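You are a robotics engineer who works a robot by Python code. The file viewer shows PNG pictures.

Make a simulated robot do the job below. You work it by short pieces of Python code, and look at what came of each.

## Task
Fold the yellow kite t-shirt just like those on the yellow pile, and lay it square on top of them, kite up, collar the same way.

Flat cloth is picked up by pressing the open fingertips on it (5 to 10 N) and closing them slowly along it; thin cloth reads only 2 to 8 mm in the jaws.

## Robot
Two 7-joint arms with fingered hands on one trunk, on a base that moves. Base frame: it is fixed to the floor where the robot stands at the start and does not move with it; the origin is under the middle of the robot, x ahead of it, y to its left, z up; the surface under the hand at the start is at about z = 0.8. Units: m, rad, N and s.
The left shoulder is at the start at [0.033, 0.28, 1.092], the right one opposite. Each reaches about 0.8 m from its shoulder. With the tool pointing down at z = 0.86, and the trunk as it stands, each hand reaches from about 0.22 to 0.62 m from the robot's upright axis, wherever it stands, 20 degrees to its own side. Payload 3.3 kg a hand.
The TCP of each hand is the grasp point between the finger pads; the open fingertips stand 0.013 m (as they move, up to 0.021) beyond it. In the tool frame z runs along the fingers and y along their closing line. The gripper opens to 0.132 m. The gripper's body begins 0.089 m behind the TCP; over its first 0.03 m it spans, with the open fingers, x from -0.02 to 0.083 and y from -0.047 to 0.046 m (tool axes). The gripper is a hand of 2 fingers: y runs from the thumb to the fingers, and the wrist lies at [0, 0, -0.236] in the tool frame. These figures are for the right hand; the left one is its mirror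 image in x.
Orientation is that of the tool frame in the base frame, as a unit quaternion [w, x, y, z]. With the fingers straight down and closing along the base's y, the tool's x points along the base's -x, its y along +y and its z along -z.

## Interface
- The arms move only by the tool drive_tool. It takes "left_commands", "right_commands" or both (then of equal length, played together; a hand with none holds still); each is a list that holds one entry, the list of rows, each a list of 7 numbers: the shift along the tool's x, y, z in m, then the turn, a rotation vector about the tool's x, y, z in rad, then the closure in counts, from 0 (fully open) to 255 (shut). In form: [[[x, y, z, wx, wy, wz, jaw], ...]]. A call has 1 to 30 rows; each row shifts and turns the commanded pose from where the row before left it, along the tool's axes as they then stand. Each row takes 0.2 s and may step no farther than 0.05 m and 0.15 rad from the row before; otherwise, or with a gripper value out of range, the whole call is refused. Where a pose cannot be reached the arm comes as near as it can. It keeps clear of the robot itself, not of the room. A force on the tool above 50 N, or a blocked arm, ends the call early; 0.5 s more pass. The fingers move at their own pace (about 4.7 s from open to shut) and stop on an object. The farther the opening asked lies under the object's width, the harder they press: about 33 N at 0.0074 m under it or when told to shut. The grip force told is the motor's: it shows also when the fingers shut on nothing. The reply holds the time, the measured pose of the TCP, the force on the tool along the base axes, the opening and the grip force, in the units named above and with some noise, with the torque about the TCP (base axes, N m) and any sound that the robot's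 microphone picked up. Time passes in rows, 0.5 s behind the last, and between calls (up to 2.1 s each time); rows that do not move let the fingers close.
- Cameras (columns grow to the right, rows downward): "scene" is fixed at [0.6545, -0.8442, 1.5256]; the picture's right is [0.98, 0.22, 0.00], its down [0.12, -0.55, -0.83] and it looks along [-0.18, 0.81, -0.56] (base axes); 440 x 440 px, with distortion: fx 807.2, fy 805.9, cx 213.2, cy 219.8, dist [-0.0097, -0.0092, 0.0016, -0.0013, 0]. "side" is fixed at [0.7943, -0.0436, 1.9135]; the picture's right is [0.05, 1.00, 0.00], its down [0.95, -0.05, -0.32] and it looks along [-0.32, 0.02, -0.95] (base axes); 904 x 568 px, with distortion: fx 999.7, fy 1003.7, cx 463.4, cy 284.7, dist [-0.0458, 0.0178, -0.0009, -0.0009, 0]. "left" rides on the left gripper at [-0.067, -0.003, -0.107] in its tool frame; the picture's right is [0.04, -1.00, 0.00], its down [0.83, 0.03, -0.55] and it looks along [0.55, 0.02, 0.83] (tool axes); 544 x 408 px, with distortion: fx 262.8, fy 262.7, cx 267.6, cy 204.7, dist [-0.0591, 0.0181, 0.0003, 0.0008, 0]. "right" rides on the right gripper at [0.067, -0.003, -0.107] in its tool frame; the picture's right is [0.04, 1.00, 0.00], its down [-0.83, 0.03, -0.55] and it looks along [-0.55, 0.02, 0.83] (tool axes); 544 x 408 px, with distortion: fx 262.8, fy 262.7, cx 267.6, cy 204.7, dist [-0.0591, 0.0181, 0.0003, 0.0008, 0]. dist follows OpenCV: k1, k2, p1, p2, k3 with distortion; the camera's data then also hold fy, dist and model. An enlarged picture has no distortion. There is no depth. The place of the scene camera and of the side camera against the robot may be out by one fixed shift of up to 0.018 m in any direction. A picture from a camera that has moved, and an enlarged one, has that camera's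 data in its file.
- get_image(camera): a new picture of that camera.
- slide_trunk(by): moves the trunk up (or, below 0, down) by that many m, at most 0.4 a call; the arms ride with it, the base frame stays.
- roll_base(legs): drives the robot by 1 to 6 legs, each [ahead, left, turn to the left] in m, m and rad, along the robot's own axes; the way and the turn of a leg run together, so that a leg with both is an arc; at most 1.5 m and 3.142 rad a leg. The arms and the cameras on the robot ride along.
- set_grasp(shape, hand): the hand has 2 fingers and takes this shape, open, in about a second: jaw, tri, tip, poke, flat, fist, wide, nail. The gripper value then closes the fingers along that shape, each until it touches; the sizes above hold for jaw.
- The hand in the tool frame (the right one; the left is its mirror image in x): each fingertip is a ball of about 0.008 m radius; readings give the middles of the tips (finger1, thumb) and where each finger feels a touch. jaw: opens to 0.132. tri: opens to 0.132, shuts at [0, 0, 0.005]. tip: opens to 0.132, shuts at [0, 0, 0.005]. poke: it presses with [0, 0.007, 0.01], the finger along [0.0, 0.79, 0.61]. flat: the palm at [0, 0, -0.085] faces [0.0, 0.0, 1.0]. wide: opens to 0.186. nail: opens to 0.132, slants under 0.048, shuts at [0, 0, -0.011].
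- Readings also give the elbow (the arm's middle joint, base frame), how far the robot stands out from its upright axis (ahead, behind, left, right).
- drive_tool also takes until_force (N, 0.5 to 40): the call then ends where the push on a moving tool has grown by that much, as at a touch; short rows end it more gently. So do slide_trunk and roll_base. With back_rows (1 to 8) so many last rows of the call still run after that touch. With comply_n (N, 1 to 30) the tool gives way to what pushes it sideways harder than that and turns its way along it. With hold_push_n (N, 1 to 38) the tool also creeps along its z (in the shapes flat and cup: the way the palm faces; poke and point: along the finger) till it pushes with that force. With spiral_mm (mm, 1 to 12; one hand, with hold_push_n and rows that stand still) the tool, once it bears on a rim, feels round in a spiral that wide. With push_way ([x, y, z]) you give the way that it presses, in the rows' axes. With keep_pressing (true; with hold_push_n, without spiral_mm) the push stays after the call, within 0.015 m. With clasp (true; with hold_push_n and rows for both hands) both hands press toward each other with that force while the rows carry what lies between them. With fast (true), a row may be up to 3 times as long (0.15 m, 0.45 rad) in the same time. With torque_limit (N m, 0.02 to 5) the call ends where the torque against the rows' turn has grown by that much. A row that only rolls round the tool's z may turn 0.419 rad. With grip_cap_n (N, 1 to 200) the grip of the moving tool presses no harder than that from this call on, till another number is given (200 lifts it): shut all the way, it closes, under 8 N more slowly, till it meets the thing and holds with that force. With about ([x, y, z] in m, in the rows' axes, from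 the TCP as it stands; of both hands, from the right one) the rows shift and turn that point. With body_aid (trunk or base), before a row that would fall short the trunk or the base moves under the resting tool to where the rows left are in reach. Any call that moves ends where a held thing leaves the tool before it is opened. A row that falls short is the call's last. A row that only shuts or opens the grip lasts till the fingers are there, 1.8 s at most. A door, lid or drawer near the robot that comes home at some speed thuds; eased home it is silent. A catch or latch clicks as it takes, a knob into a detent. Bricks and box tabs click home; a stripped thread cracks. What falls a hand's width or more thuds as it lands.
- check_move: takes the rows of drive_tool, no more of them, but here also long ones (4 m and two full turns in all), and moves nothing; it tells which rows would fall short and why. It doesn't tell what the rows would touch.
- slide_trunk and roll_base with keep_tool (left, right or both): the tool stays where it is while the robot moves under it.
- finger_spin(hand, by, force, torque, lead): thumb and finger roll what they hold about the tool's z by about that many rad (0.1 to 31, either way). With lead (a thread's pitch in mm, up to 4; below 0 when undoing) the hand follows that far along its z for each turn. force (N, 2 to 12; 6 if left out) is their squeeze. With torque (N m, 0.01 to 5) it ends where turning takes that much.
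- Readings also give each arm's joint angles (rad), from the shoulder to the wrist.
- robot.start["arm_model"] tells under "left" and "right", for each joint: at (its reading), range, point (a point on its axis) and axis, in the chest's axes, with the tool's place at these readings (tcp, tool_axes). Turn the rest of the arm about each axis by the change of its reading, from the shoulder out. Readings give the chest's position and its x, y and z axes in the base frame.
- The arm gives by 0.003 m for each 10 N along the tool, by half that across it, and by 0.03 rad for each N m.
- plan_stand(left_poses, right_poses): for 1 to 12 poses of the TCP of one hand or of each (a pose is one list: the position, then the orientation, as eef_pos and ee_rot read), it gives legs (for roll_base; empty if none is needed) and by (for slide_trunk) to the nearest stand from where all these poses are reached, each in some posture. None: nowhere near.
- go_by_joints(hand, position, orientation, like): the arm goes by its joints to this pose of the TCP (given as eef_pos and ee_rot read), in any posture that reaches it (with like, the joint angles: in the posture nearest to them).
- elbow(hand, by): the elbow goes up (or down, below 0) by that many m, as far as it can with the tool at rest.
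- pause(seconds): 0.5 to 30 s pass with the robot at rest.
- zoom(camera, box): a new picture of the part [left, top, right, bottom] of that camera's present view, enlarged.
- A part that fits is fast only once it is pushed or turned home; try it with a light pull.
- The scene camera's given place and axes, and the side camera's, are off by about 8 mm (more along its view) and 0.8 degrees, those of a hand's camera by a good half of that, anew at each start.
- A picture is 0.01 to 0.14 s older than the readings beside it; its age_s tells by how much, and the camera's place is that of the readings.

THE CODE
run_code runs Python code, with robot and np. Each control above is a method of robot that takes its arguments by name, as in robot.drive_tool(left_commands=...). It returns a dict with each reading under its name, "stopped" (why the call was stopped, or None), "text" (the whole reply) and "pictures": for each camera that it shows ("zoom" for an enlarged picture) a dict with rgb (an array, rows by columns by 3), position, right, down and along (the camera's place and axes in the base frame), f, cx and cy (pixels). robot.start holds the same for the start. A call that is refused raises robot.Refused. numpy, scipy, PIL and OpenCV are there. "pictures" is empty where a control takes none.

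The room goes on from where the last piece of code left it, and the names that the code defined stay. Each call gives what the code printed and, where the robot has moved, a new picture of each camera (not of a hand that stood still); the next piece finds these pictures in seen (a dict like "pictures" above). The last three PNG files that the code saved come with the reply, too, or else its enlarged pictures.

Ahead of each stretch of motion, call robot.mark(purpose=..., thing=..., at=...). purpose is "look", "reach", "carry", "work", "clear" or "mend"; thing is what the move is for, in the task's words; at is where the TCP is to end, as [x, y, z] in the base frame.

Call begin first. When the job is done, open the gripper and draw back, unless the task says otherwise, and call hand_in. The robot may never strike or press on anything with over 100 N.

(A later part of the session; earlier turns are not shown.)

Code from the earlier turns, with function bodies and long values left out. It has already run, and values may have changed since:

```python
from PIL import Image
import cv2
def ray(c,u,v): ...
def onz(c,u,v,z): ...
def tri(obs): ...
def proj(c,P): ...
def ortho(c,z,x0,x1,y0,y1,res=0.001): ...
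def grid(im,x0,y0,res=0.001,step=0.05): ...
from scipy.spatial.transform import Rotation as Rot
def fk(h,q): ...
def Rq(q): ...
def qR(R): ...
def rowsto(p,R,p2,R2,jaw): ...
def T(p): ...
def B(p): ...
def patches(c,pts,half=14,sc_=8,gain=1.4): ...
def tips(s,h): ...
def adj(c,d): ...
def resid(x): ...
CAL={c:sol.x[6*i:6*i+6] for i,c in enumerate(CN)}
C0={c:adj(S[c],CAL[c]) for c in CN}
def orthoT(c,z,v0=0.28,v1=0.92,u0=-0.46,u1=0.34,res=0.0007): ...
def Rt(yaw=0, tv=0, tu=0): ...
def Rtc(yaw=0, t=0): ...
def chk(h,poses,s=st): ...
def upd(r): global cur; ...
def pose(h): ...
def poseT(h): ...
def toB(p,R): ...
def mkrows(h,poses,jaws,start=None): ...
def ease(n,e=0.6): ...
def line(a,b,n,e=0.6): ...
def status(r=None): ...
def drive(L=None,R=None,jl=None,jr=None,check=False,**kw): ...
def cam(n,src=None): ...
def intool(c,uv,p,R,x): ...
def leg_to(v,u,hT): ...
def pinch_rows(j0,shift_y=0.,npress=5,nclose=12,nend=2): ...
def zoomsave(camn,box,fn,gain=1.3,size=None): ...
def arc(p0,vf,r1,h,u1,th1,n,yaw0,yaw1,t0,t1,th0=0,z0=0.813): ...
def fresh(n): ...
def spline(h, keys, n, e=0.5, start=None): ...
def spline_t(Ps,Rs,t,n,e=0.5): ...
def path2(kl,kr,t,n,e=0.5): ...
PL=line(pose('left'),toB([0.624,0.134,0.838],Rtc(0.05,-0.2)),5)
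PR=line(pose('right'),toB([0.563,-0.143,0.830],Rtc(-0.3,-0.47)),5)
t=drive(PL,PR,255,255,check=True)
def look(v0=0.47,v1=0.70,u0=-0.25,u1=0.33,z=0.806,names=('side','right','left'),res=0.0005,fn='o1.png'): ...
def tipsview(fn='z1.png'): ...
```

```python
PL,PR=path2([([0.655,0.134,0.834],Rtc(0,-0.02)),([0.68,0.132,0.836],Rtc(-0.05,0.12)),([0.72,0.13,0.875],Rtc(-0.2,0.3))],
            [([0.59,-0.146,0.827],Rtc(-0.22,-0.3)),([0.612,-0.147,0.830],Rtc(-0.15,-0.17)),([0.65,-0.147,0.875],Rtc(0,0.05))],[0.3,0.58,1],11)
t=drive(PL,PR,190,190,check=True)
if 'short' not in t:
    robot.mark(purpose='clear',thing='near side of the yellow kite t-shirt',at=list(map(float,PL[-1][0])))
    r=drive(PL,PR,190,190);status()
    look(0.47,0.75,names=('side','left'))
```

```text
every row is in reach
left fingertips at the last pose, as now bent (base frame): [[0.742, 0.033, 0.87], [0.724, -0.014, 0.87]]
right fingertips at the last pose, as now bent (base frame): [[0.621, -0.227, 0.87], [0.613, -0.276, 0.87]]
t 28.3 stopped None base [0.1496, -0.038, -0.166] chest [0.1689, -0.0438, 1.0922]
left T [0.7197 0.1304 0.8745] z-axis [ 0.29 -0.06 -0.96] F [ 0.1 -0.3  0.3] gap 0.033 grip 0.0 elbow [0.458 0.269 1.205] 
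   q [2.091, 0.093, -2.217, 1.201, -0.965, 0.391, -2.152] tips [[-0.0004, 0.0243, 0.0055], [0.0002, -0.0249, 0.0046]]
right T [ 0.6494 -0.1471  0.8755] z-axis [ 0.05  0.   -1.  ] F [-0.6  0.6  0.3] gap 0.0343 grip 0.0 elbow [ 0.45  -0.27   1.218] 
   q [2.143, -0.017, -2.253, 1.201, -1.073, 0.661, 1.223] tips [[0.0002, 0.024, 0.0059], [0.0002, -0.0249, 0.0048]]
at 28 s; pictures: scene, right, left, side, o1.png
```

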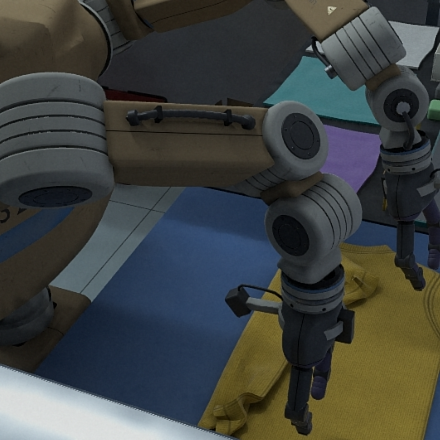

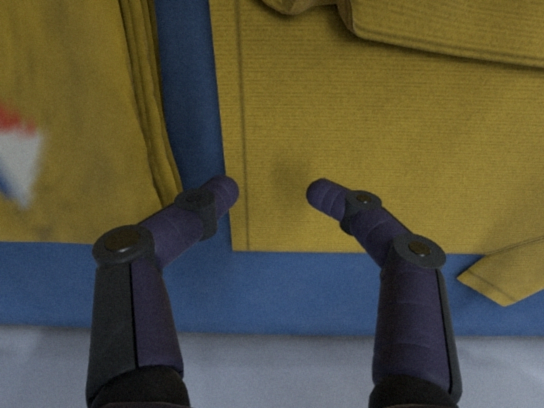

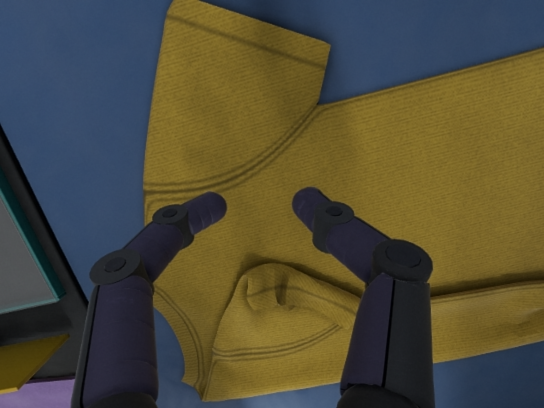

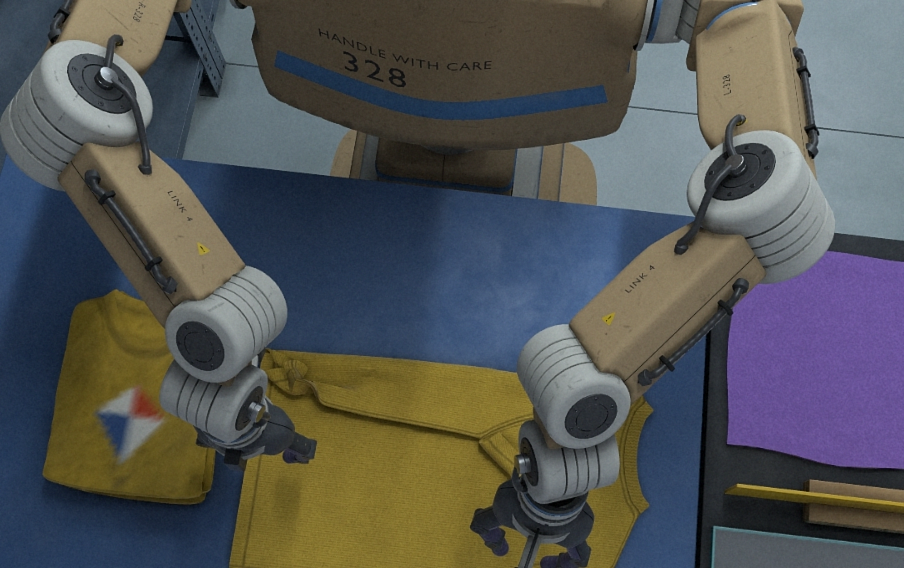

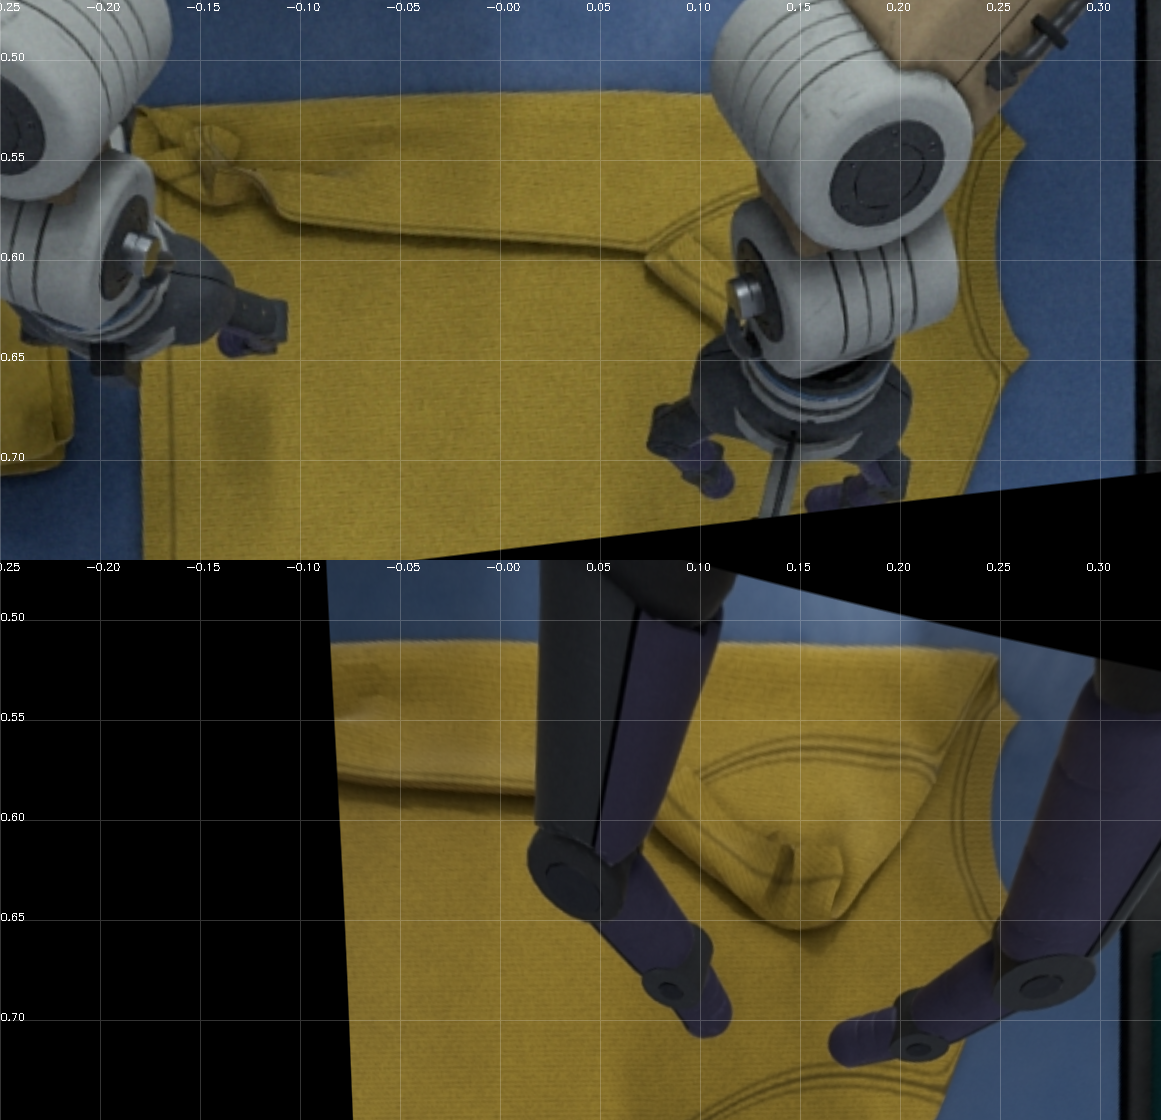

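```python
zoomsave('side',[245,335,375,425],'z1.png',1.6)
a=zoomsave('scene',[190,365,265,440],None,2.0,(750,750));b=zoomsave('scene',[325,245,400,320],None,2.0,(750,750))
Image.fromarray(np.hstack([a,b])).save('z2.png')
zoomsave('left',[190,240,370,375],'z3.png',1.6,(1088,816))
```

```text
at 28 s; pictures: z1.png, z2.png, z3.png
```

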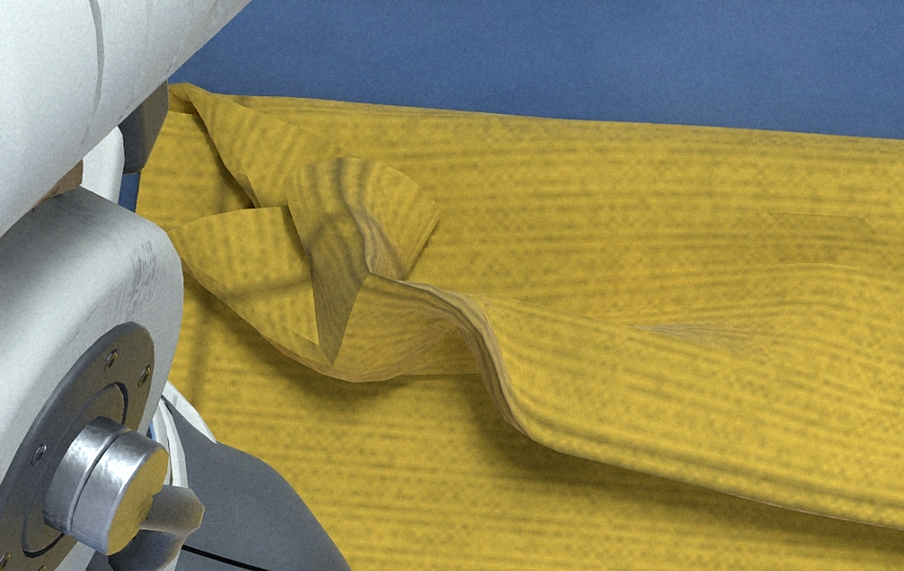

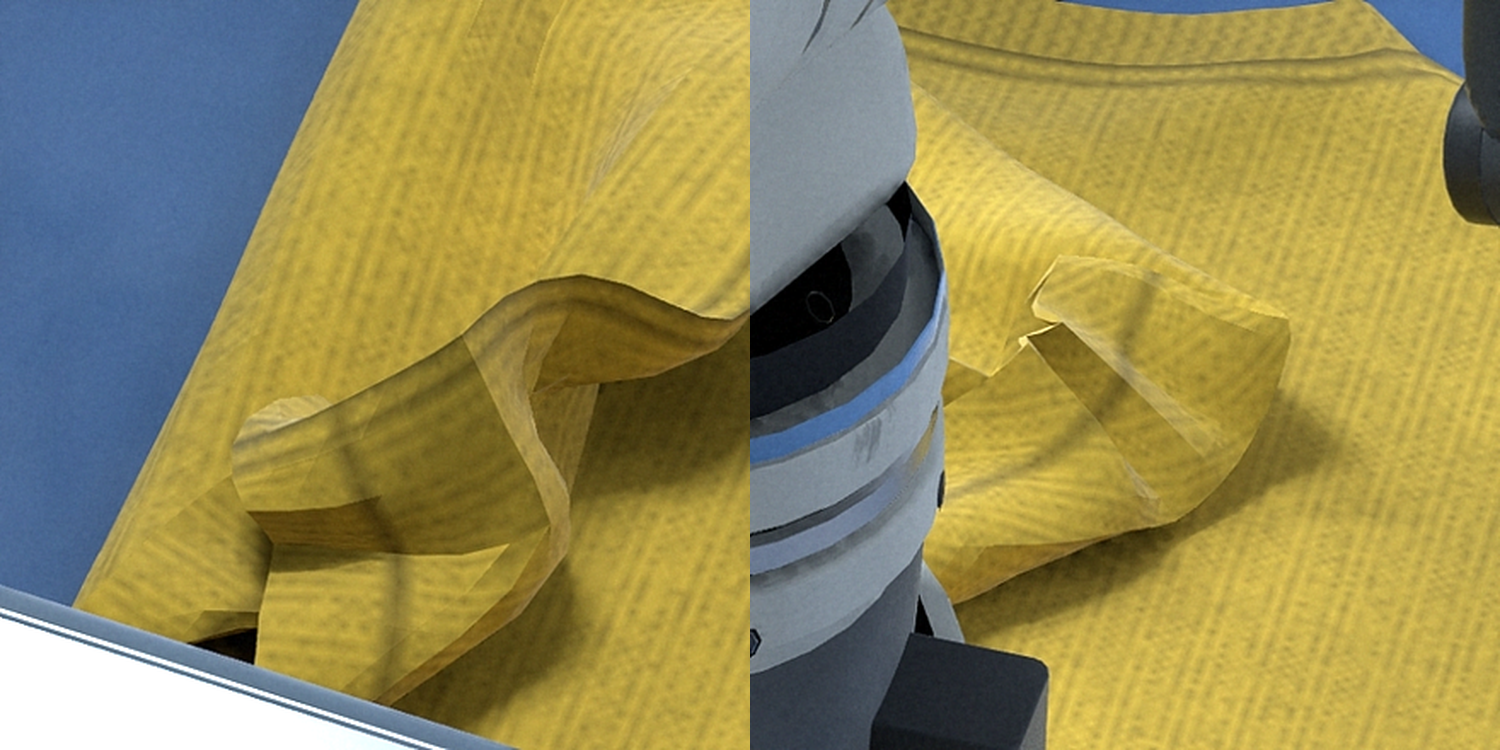

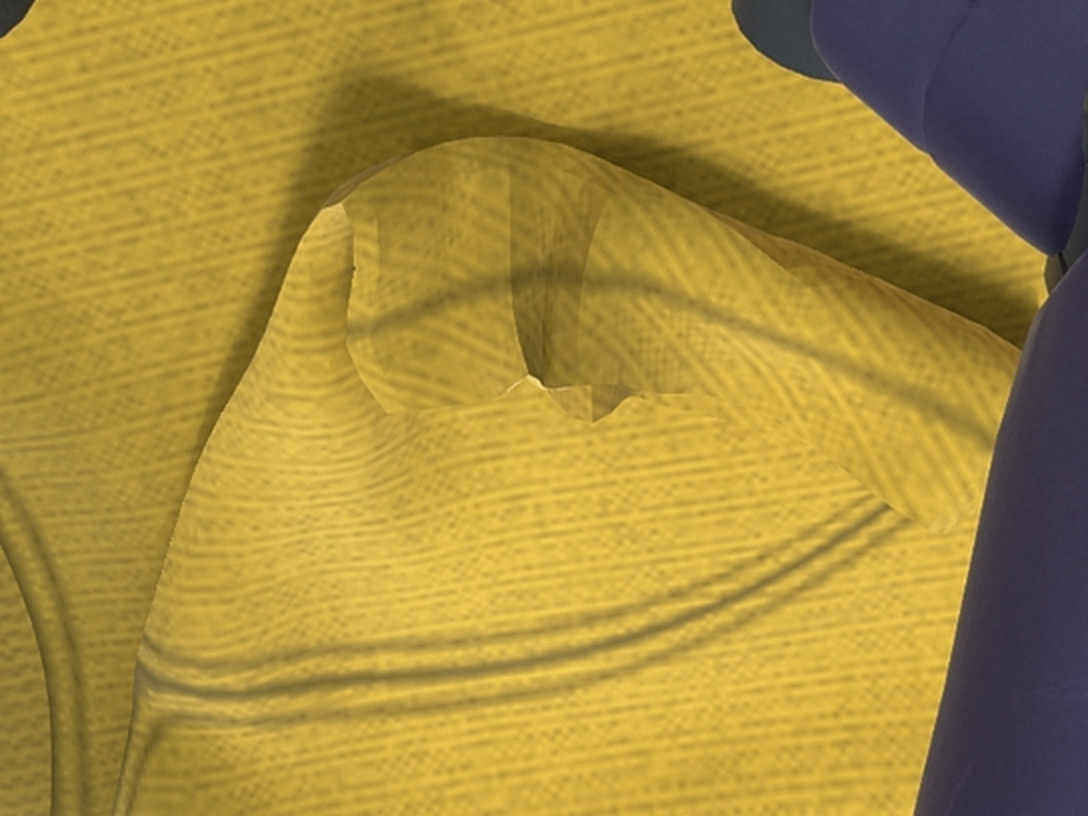

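```python
cs,cr,cl,cc=[fresh(n) for n in('side','right','left','scene')]
def hmatch(c1,c2,v,u,half=0.015,zs=np.arange(0.795,0.845,0.001),res=0.0007):
    def o(c,z):
        c=dict(c)
        for k in('position','right','down','along'): c[k]=T(c[k])
        g=ortho(c,z,v-half,v+half,u-half,u+half,res).astype(np.float32)[...,:2].mean(2)
        g=cv2.GaussianBlur(g,(0,0),1.5);g-=g.mean();return g/(np.linalg.norm(g)+1e-6)
    s=[float((o(c1,z)*o(c2,z)).sum()) for z in zs];i=int(np.argmax(s));return round(float(zs[i]),3),round(s[i],2)
for nm,v,u in (('flap edge',0.585,-0.07),('flap edge',0.588,-0.04),('fold',0.522,-0.08),('fold',0.518,-0.03),('tuft',0.555,-0.14),('tuft',0.565,-0.118),('tuft',0.545,-0.148),('far collar',0.65,0.25)):
    print(nm,v,u,'side/scene',hmatch(cs,cc,v,u),'side/left',hmatch(cs,cl,v,u),'side/right',hmatch(cs,cr,v,u))
for nm,v,u in (('cuff',0.63,0.145),('cuff',0.645,0.15),('cuff',0.62,0.165)):
    print(nm,v,u,'left/scene',hmatch(cl,cc,v,u))
zs_=robot.zoom(camera='side',box=[245,335,375,425])['pictures']['zoom'];zc_=robot.zoom(camera='scene',box=[190,365,265,440])['pictures']['zoom']
zs_,zc_=adj(zs_,CAL['side']),adj(zc_,CAL['scene']);k=440/750
for a,b in (((369,273),(465,335)),((333,363),(551,528)),((470,302),(585,275)),((288,207),(272,543)),((520,430),(730,322))):
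    x,e=tri([(zs_,*a),(zc_,b[0]*k,b[1]*k)]);print(T(x),e)
```

```text
flap edge 0.585 -0.07 side/scene (0.808, 0.97) side/left (0.809, 0.46) side/right (0.816, 0.95)
flap edge 0.588 -0.04 side/scene (0.841, 0.64) side/left (0.811, 0.93) side/right (0.814, 0.95)
fold 0.522 -0.08 side/scene (0.804, 1.0) side/left (0.813, 0.27) side/right (0.795, 0.0)
fold 0.518 -0.03 side/scene (0.81, 0.99) side/left (0.813, 0.99) side/right (0.795, 0.0)
tuft 0.555 -0.14 side/scene (0.819, 0.72) side/left (0.795, 0.0) side/right (0.838, 0.0)
tuft 0.565 -0.118 side/scene (0.826, 0.72) side/left (0.795, 0.0) side/right (0.808, -0.08)
tuft 0.545 -0.148 side/scene (0.818, 0.79) side/left (0.795, 0.0) side/right (0.795, 0.0)
far collar 0.65 0.25 side/scene (0.802, 0.92) side/left (0.802, 0.52) side/right (0.795, 0.0)
cuff 0.63 0.145 left/scene (0.821, 0.71)
cuff 0.645 0.15 left/scene (0.821, 0.77)
cuff 0.62 0.165 left/scene (0.84, 0.44)
[ 0.561 -0.134  0.838] [0.0005, 0.0005]
[ 0.5739 -0.1412  0.819 ] [0.0008, 0.0008]
[ 0.5659 -0.1162  0.8334] [0.0034, 0.0034]
[ 0.546  -0.1543  0.8181] [0.0001, 0.0001]
[ 0.5825 -0.1062  0.8211] [0.0012, 0.0012]
at 28 s; pictures: 119_zoom.png, 120_zoom.png
```

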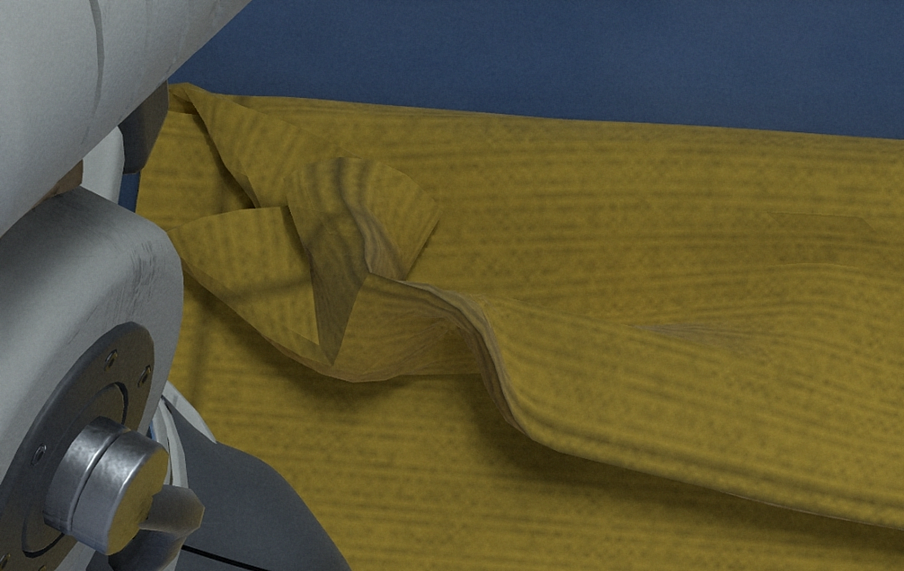

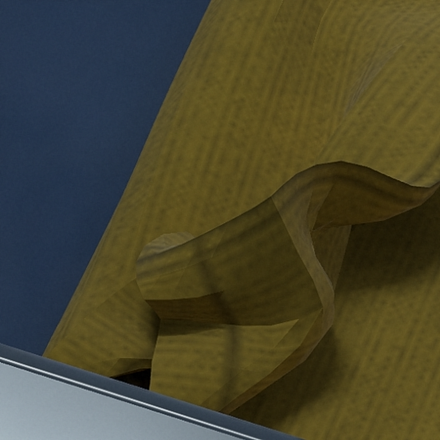

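```python
PL,PR=path2([([0.63,0.15,0.868],Rtc(-0.3,0.15)),([0.588,0.160,0.85],Rtc(-0.35,0.1)),([0.585,0.160,0.8245],Rtc(-0.35,0.1))],
            [([0.565,-0.137,0.875],Rtc(-0.15,0.05)),([0.515,-0.131,0.852],Rtc(-0.25,0.05)),([0.512,-0.130,0.8245],Rtc(-0.25,0.05))],[0.42,0.75,1],10)
sl_=line(PL[-1],toB([0.692,0.124,0.8235],Rtc(-0.35,0.2)),12,0.3);sr_=line(PR[-1],toB([0.622,-0.164,0.8235],Rtc(-0.25,0.05)),12,0.3)
PL+=sl_;PR+=sr_
t=drive(PL,PR,195,228,check=True)
if 'short' not in t:
    robot.mark(purpose='mend',thing='curled cuff and hem corner of the yellow kite t-shirt',at=list(map(float,PL[-1][0])))
    r=drive(PL,PR,195,228);status()
    look(0.47,0.75,z=0.81);tipsview()
```

```text
every row is in reach
left fingertips at the last pose, as now bent (base frame): [[0.717, 0.03, 0.819], [0.692, -0.014, 0.819]]
right fingertips at the last pose, as now bent (base frame): [[0.597, -0.241, 0.819], [0.577, -0.287, 0.818]]
t 33.8 stopped None base [0.1496, -0.038, -0.166] chest [0.1689, -0.0439, 1.0913]
left T [0.6931 0.1248 0.824 ] z-axis [ 0.19 -0.06 -0.98] F [ 0.3 -0.2  0. ] gap 0.0314 grip 0.0 elbow [0.468 0.264 1.18 ] 
   q [2.004, 0.079, -2.229, 1.21, -0.951, 0.403, -2.276] tips [[-0.0004, 0.0245, 0.0048], [-0.0003, -0.0244, 0.0047]]
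right T [ 0.622  -0.1642  0.8236] z-axis [ 0.05 -0.01 -1.  ] F [-0.3  0.7  0.2] gap 0.0139 grip 0.0 elbow [ 0.462 -0.305  1.193] 
   q [2.044, 0.11, -2.155, 1.422, -1.093, 0.421, 1.553] tips [[0.0002, 0.0139, 0.0057], [0.0002, -0.0162, 0.0052]]
at 34 s; pictures: scene, right, left, side, o1.png, z1.png
```

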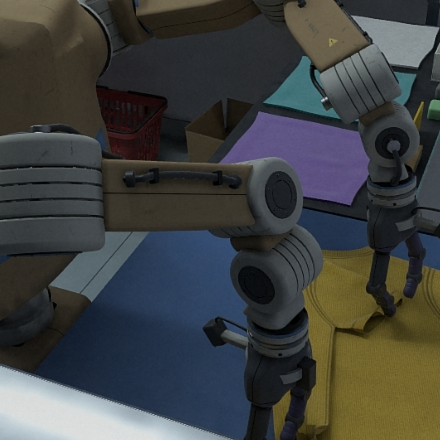

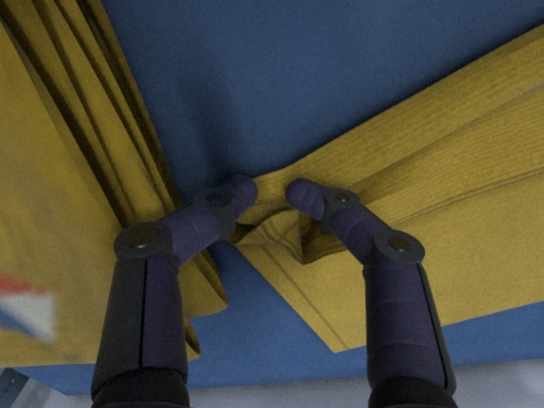

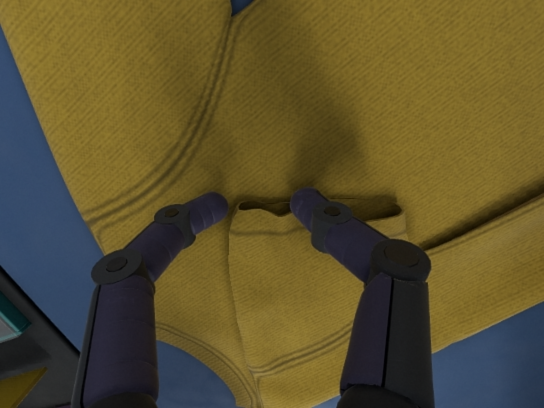

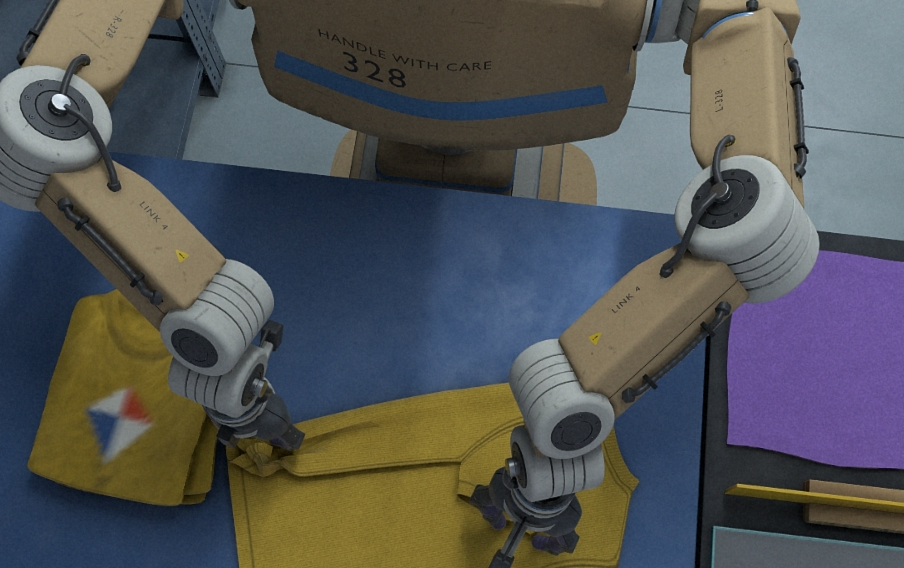

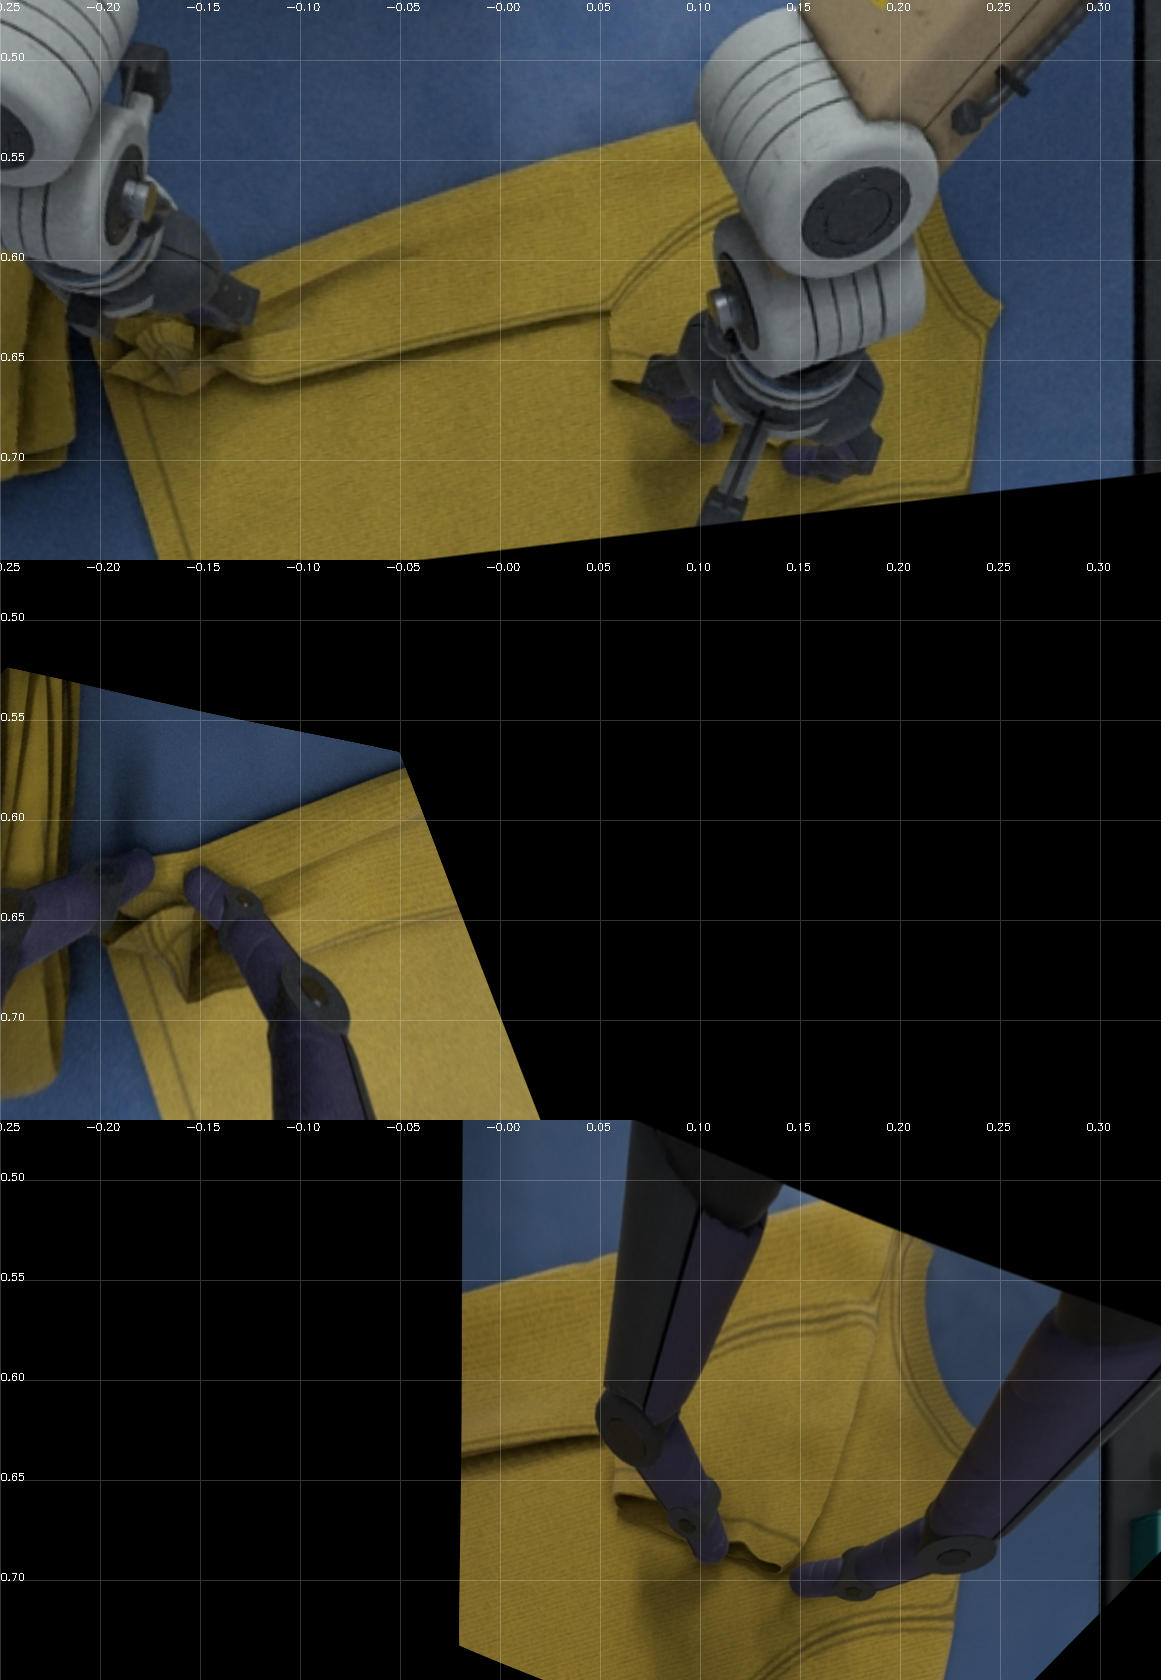

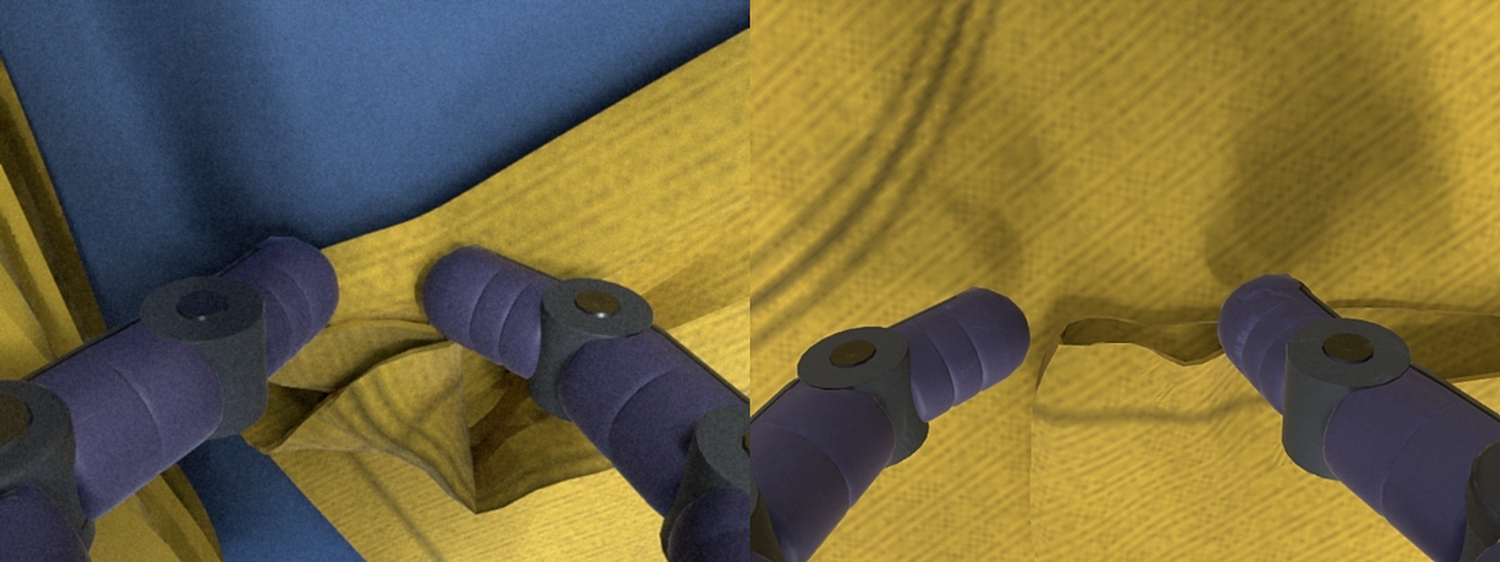

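```python
cs=fresh('side')
Image.fromarray(np.hstack([orthoT(C0['side'],0.852,0.44,0.75,-0.45,-0.13,0.0005),orthoT(cs,0.852,0.44,0.75,-0.45,-0.13,0.0005)])).save('o1.png')
zoomsave('right',[0,0,544,408],'z1.png',1.6,(1088,816))
Image.fromarray(orthoT(fresh('right'),0.803,0.5,0.95,-0.3,0.2,0.0005)).save('o2.png')
```

```text
at 34 s; pictures: o1.png, z1.png, o2.png
```

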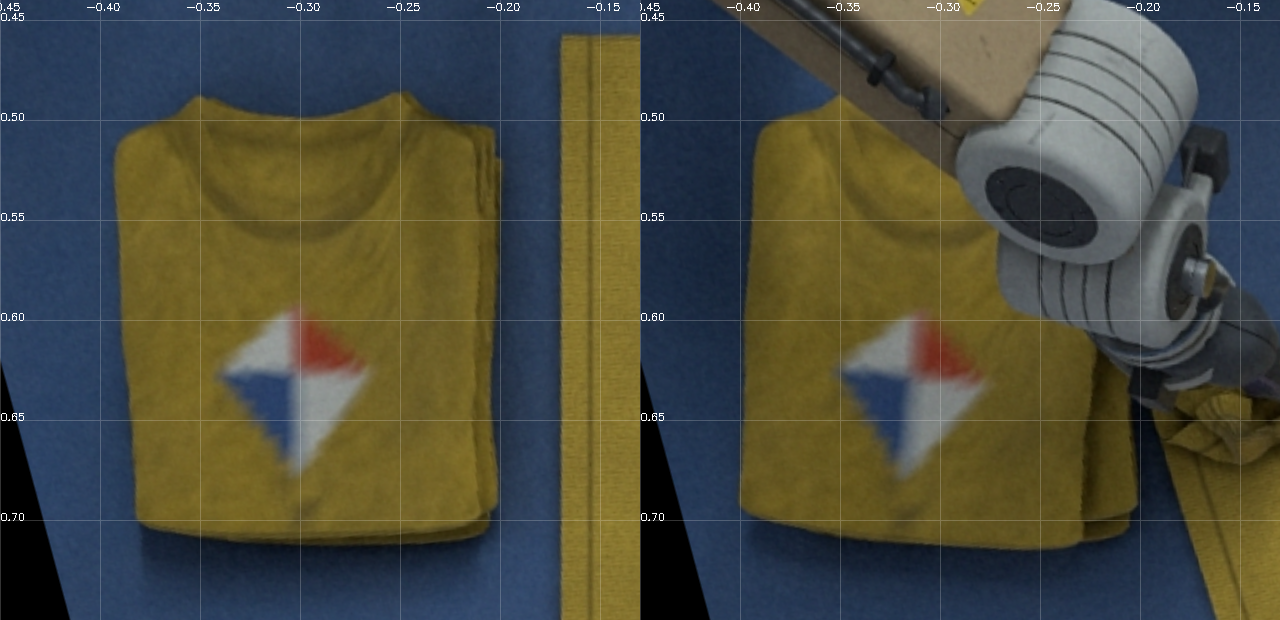

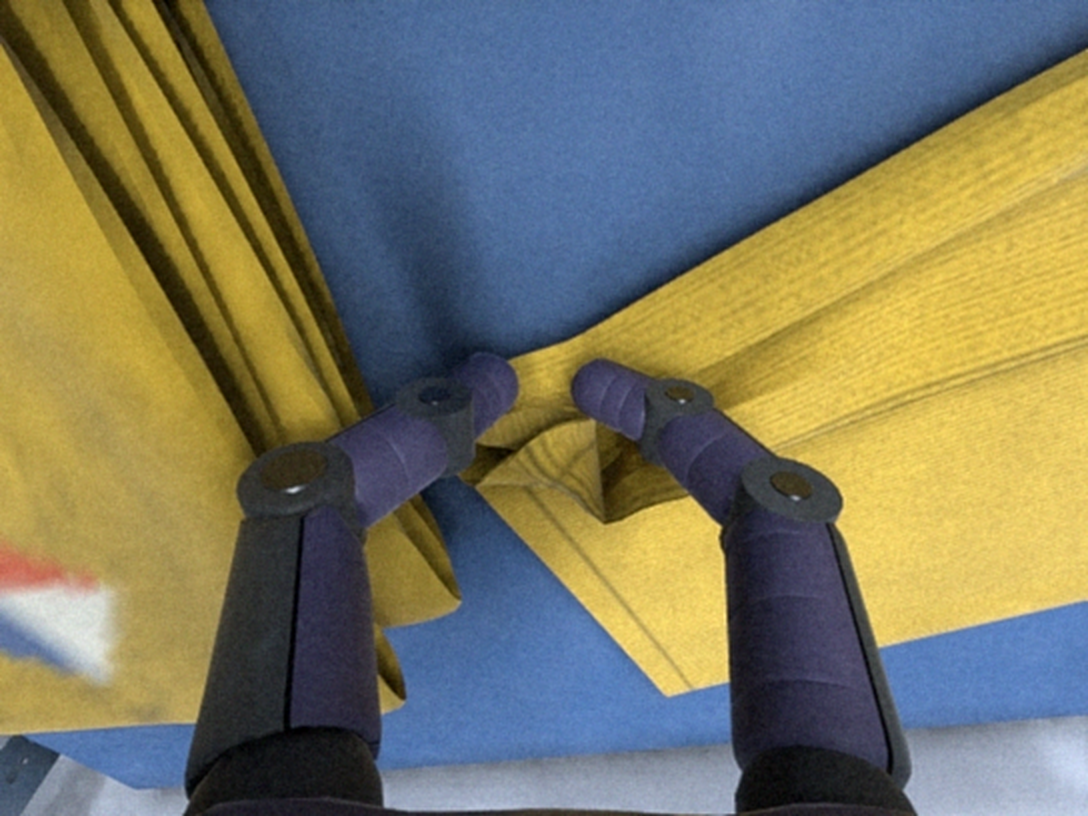

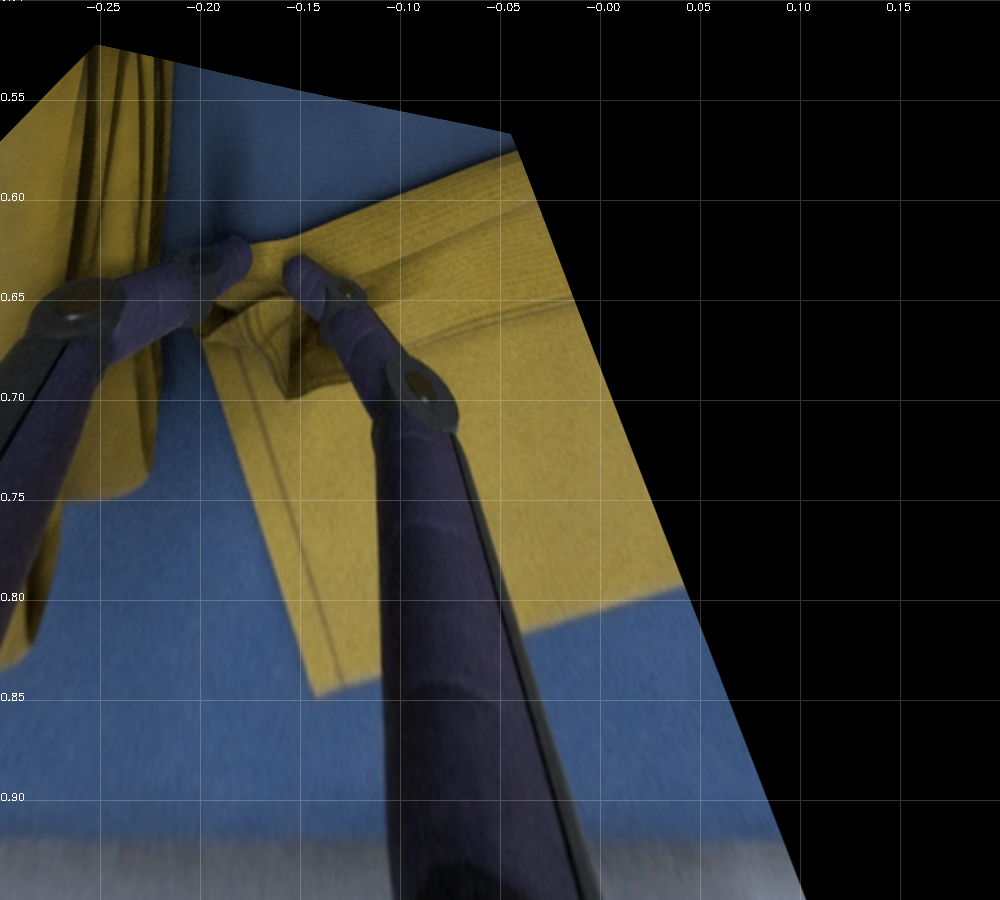

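```python
PL,_=path2([([0.69,0.12,0.852],Rtc(-0.25,0.15)),([0.585,0.042,0.85],Rtc(0.25,0.0)),([0.575,0.035,0.8175],Rtc(0.28,0))],None,[0.2,0.72,1],10)
t=drive(PL,None,120,None,check=True)
if 'short' not in t:
    robot.mark(purpose='mend',thing='yellow kite t-shirt, slid askew',at=list(map(float,PL[-1][0])))
    r=drive(PL,None,[195,170,140]+[120]*7,None);status()
    def rigid(h,c0,c1,ang,n,dz=0.,spin=1.):
        p,R=poseT(h);out=[]
        for s in ease(n,0.6):
            Rz=Rot.from_rotvec([0,0,ang*s]).as_matrix();c=np.array(c0)+(np.array(c1)-np.array(c0))*s
            q=Rz@(p-np.array(c0))+c;q[2]=p[2]+dz*min(1,s*6)
            out.append(toB(q,Rot.from_rotvec([0,0,ang*s*spin]).as_matrix()@R))
        return out
    c0,c1,ang=[0.849,-0.142,0],[0.755,-0.150,0],np.radians(-15.8)
    PL,PR=rigid('left',c0,c1,ang,12),rigid('right',c0,c1,ang,12,spin=0.3)
    t=drive(PL,PR,120,228,check=True)
    if 'short' not in t and r['stopped'] is None and r['left_contact_force'][2]<12:
        robot.mark(purpose='mend',thing='yellow kite t-shirt, slid askew',at=list(map(float,PL[-1][0])))
        r=drive(PL,PR,120,228);status()
        look(0.47,0.8,z=0.81,names=('side','right'));tipsview()
```

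```text
every row is in reach
left fingertips at the last pose, as now bent (base frame): [[0.569, -0.036, 0.812], [0.575, -0.084, 0.812]]
t 36.3 stopped None base [0.1496, -0.038, -0.166] chest [0.1683, -0.0443, 1.092]
left T [0.5737 0.0341 0.8177] z-axis [-0. -0. -1.] F [ 0.8 -0.4  1.9] gap 0.0696 grip 0.0 elbow [0.463 0.208 1.177] 
   q [1.977, -0.106, -2.005, 1.344, -1.183, 0.433, -1.407] tips [[0.0008, 0.0419, 0.0043], [0.0004, -0.0436, 0.0055]]
right T [ 0.6219 -0.1645  0.8236] z-axis [ 0.05 -0.01 -1.  ] F [-0.1  0.9  0.6] gap 0.0139 grip 0.0 elbow [ 0.462 -0.304  1.193] 
   q [2.042, 0.11, -2.157, 1.419, -1.091, 0.421, 1.552] tips [[0.0002, 0.0139, 0.0057], [0.0002, -0.0162, 0.0052]]
every row is in reach
left fingertips at the last pose, as now bent (base frame): [[0.553, 0.046, 0.812], [0.539, -0.038, 0.812]]
right fingertips at the last pose, as now bent (base frame): [[0.513, -0.182, 0.819], [0.499, -0.209, 0.819]]
t 39.9 stopped None base [0.1496, -0.038, -0.166] chest [0.1681, -0.0438, 1.092]
left T [0.5382 0.0952 0.8178] z-axis [ 0. -0. -1.] F [ 0.6 -0.8  1.6] gap 0.0703 grip 0.0 elbow [0.464 0.278 1.192] 
   q [2.026, 0.136, -1.991, 1.747, -1.145, 0.311, -1.541] tips [[-0.0001, 0.0435, 0.005], [-0.0001, -0.0431, 0.0048]]
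right T [ 0.5317 -0.1092  0.8243] z-axis [ 0.05 -0.01 -1.  ] F [0.3 0.4 0.1] gap 0.0139 grip 0.0 elbow [ 0.46  -0.292  1.197] 
   q [2.039, 0.077, -1.951, 1.772, -1.173, 0.276, 2.011] tips [[0.0002, 0.0139, 0.0057], [0.0002, -0.0162, 0.0052]]
at 40 s; pictures: scene, right, left, side, o1.png, z1.png
```

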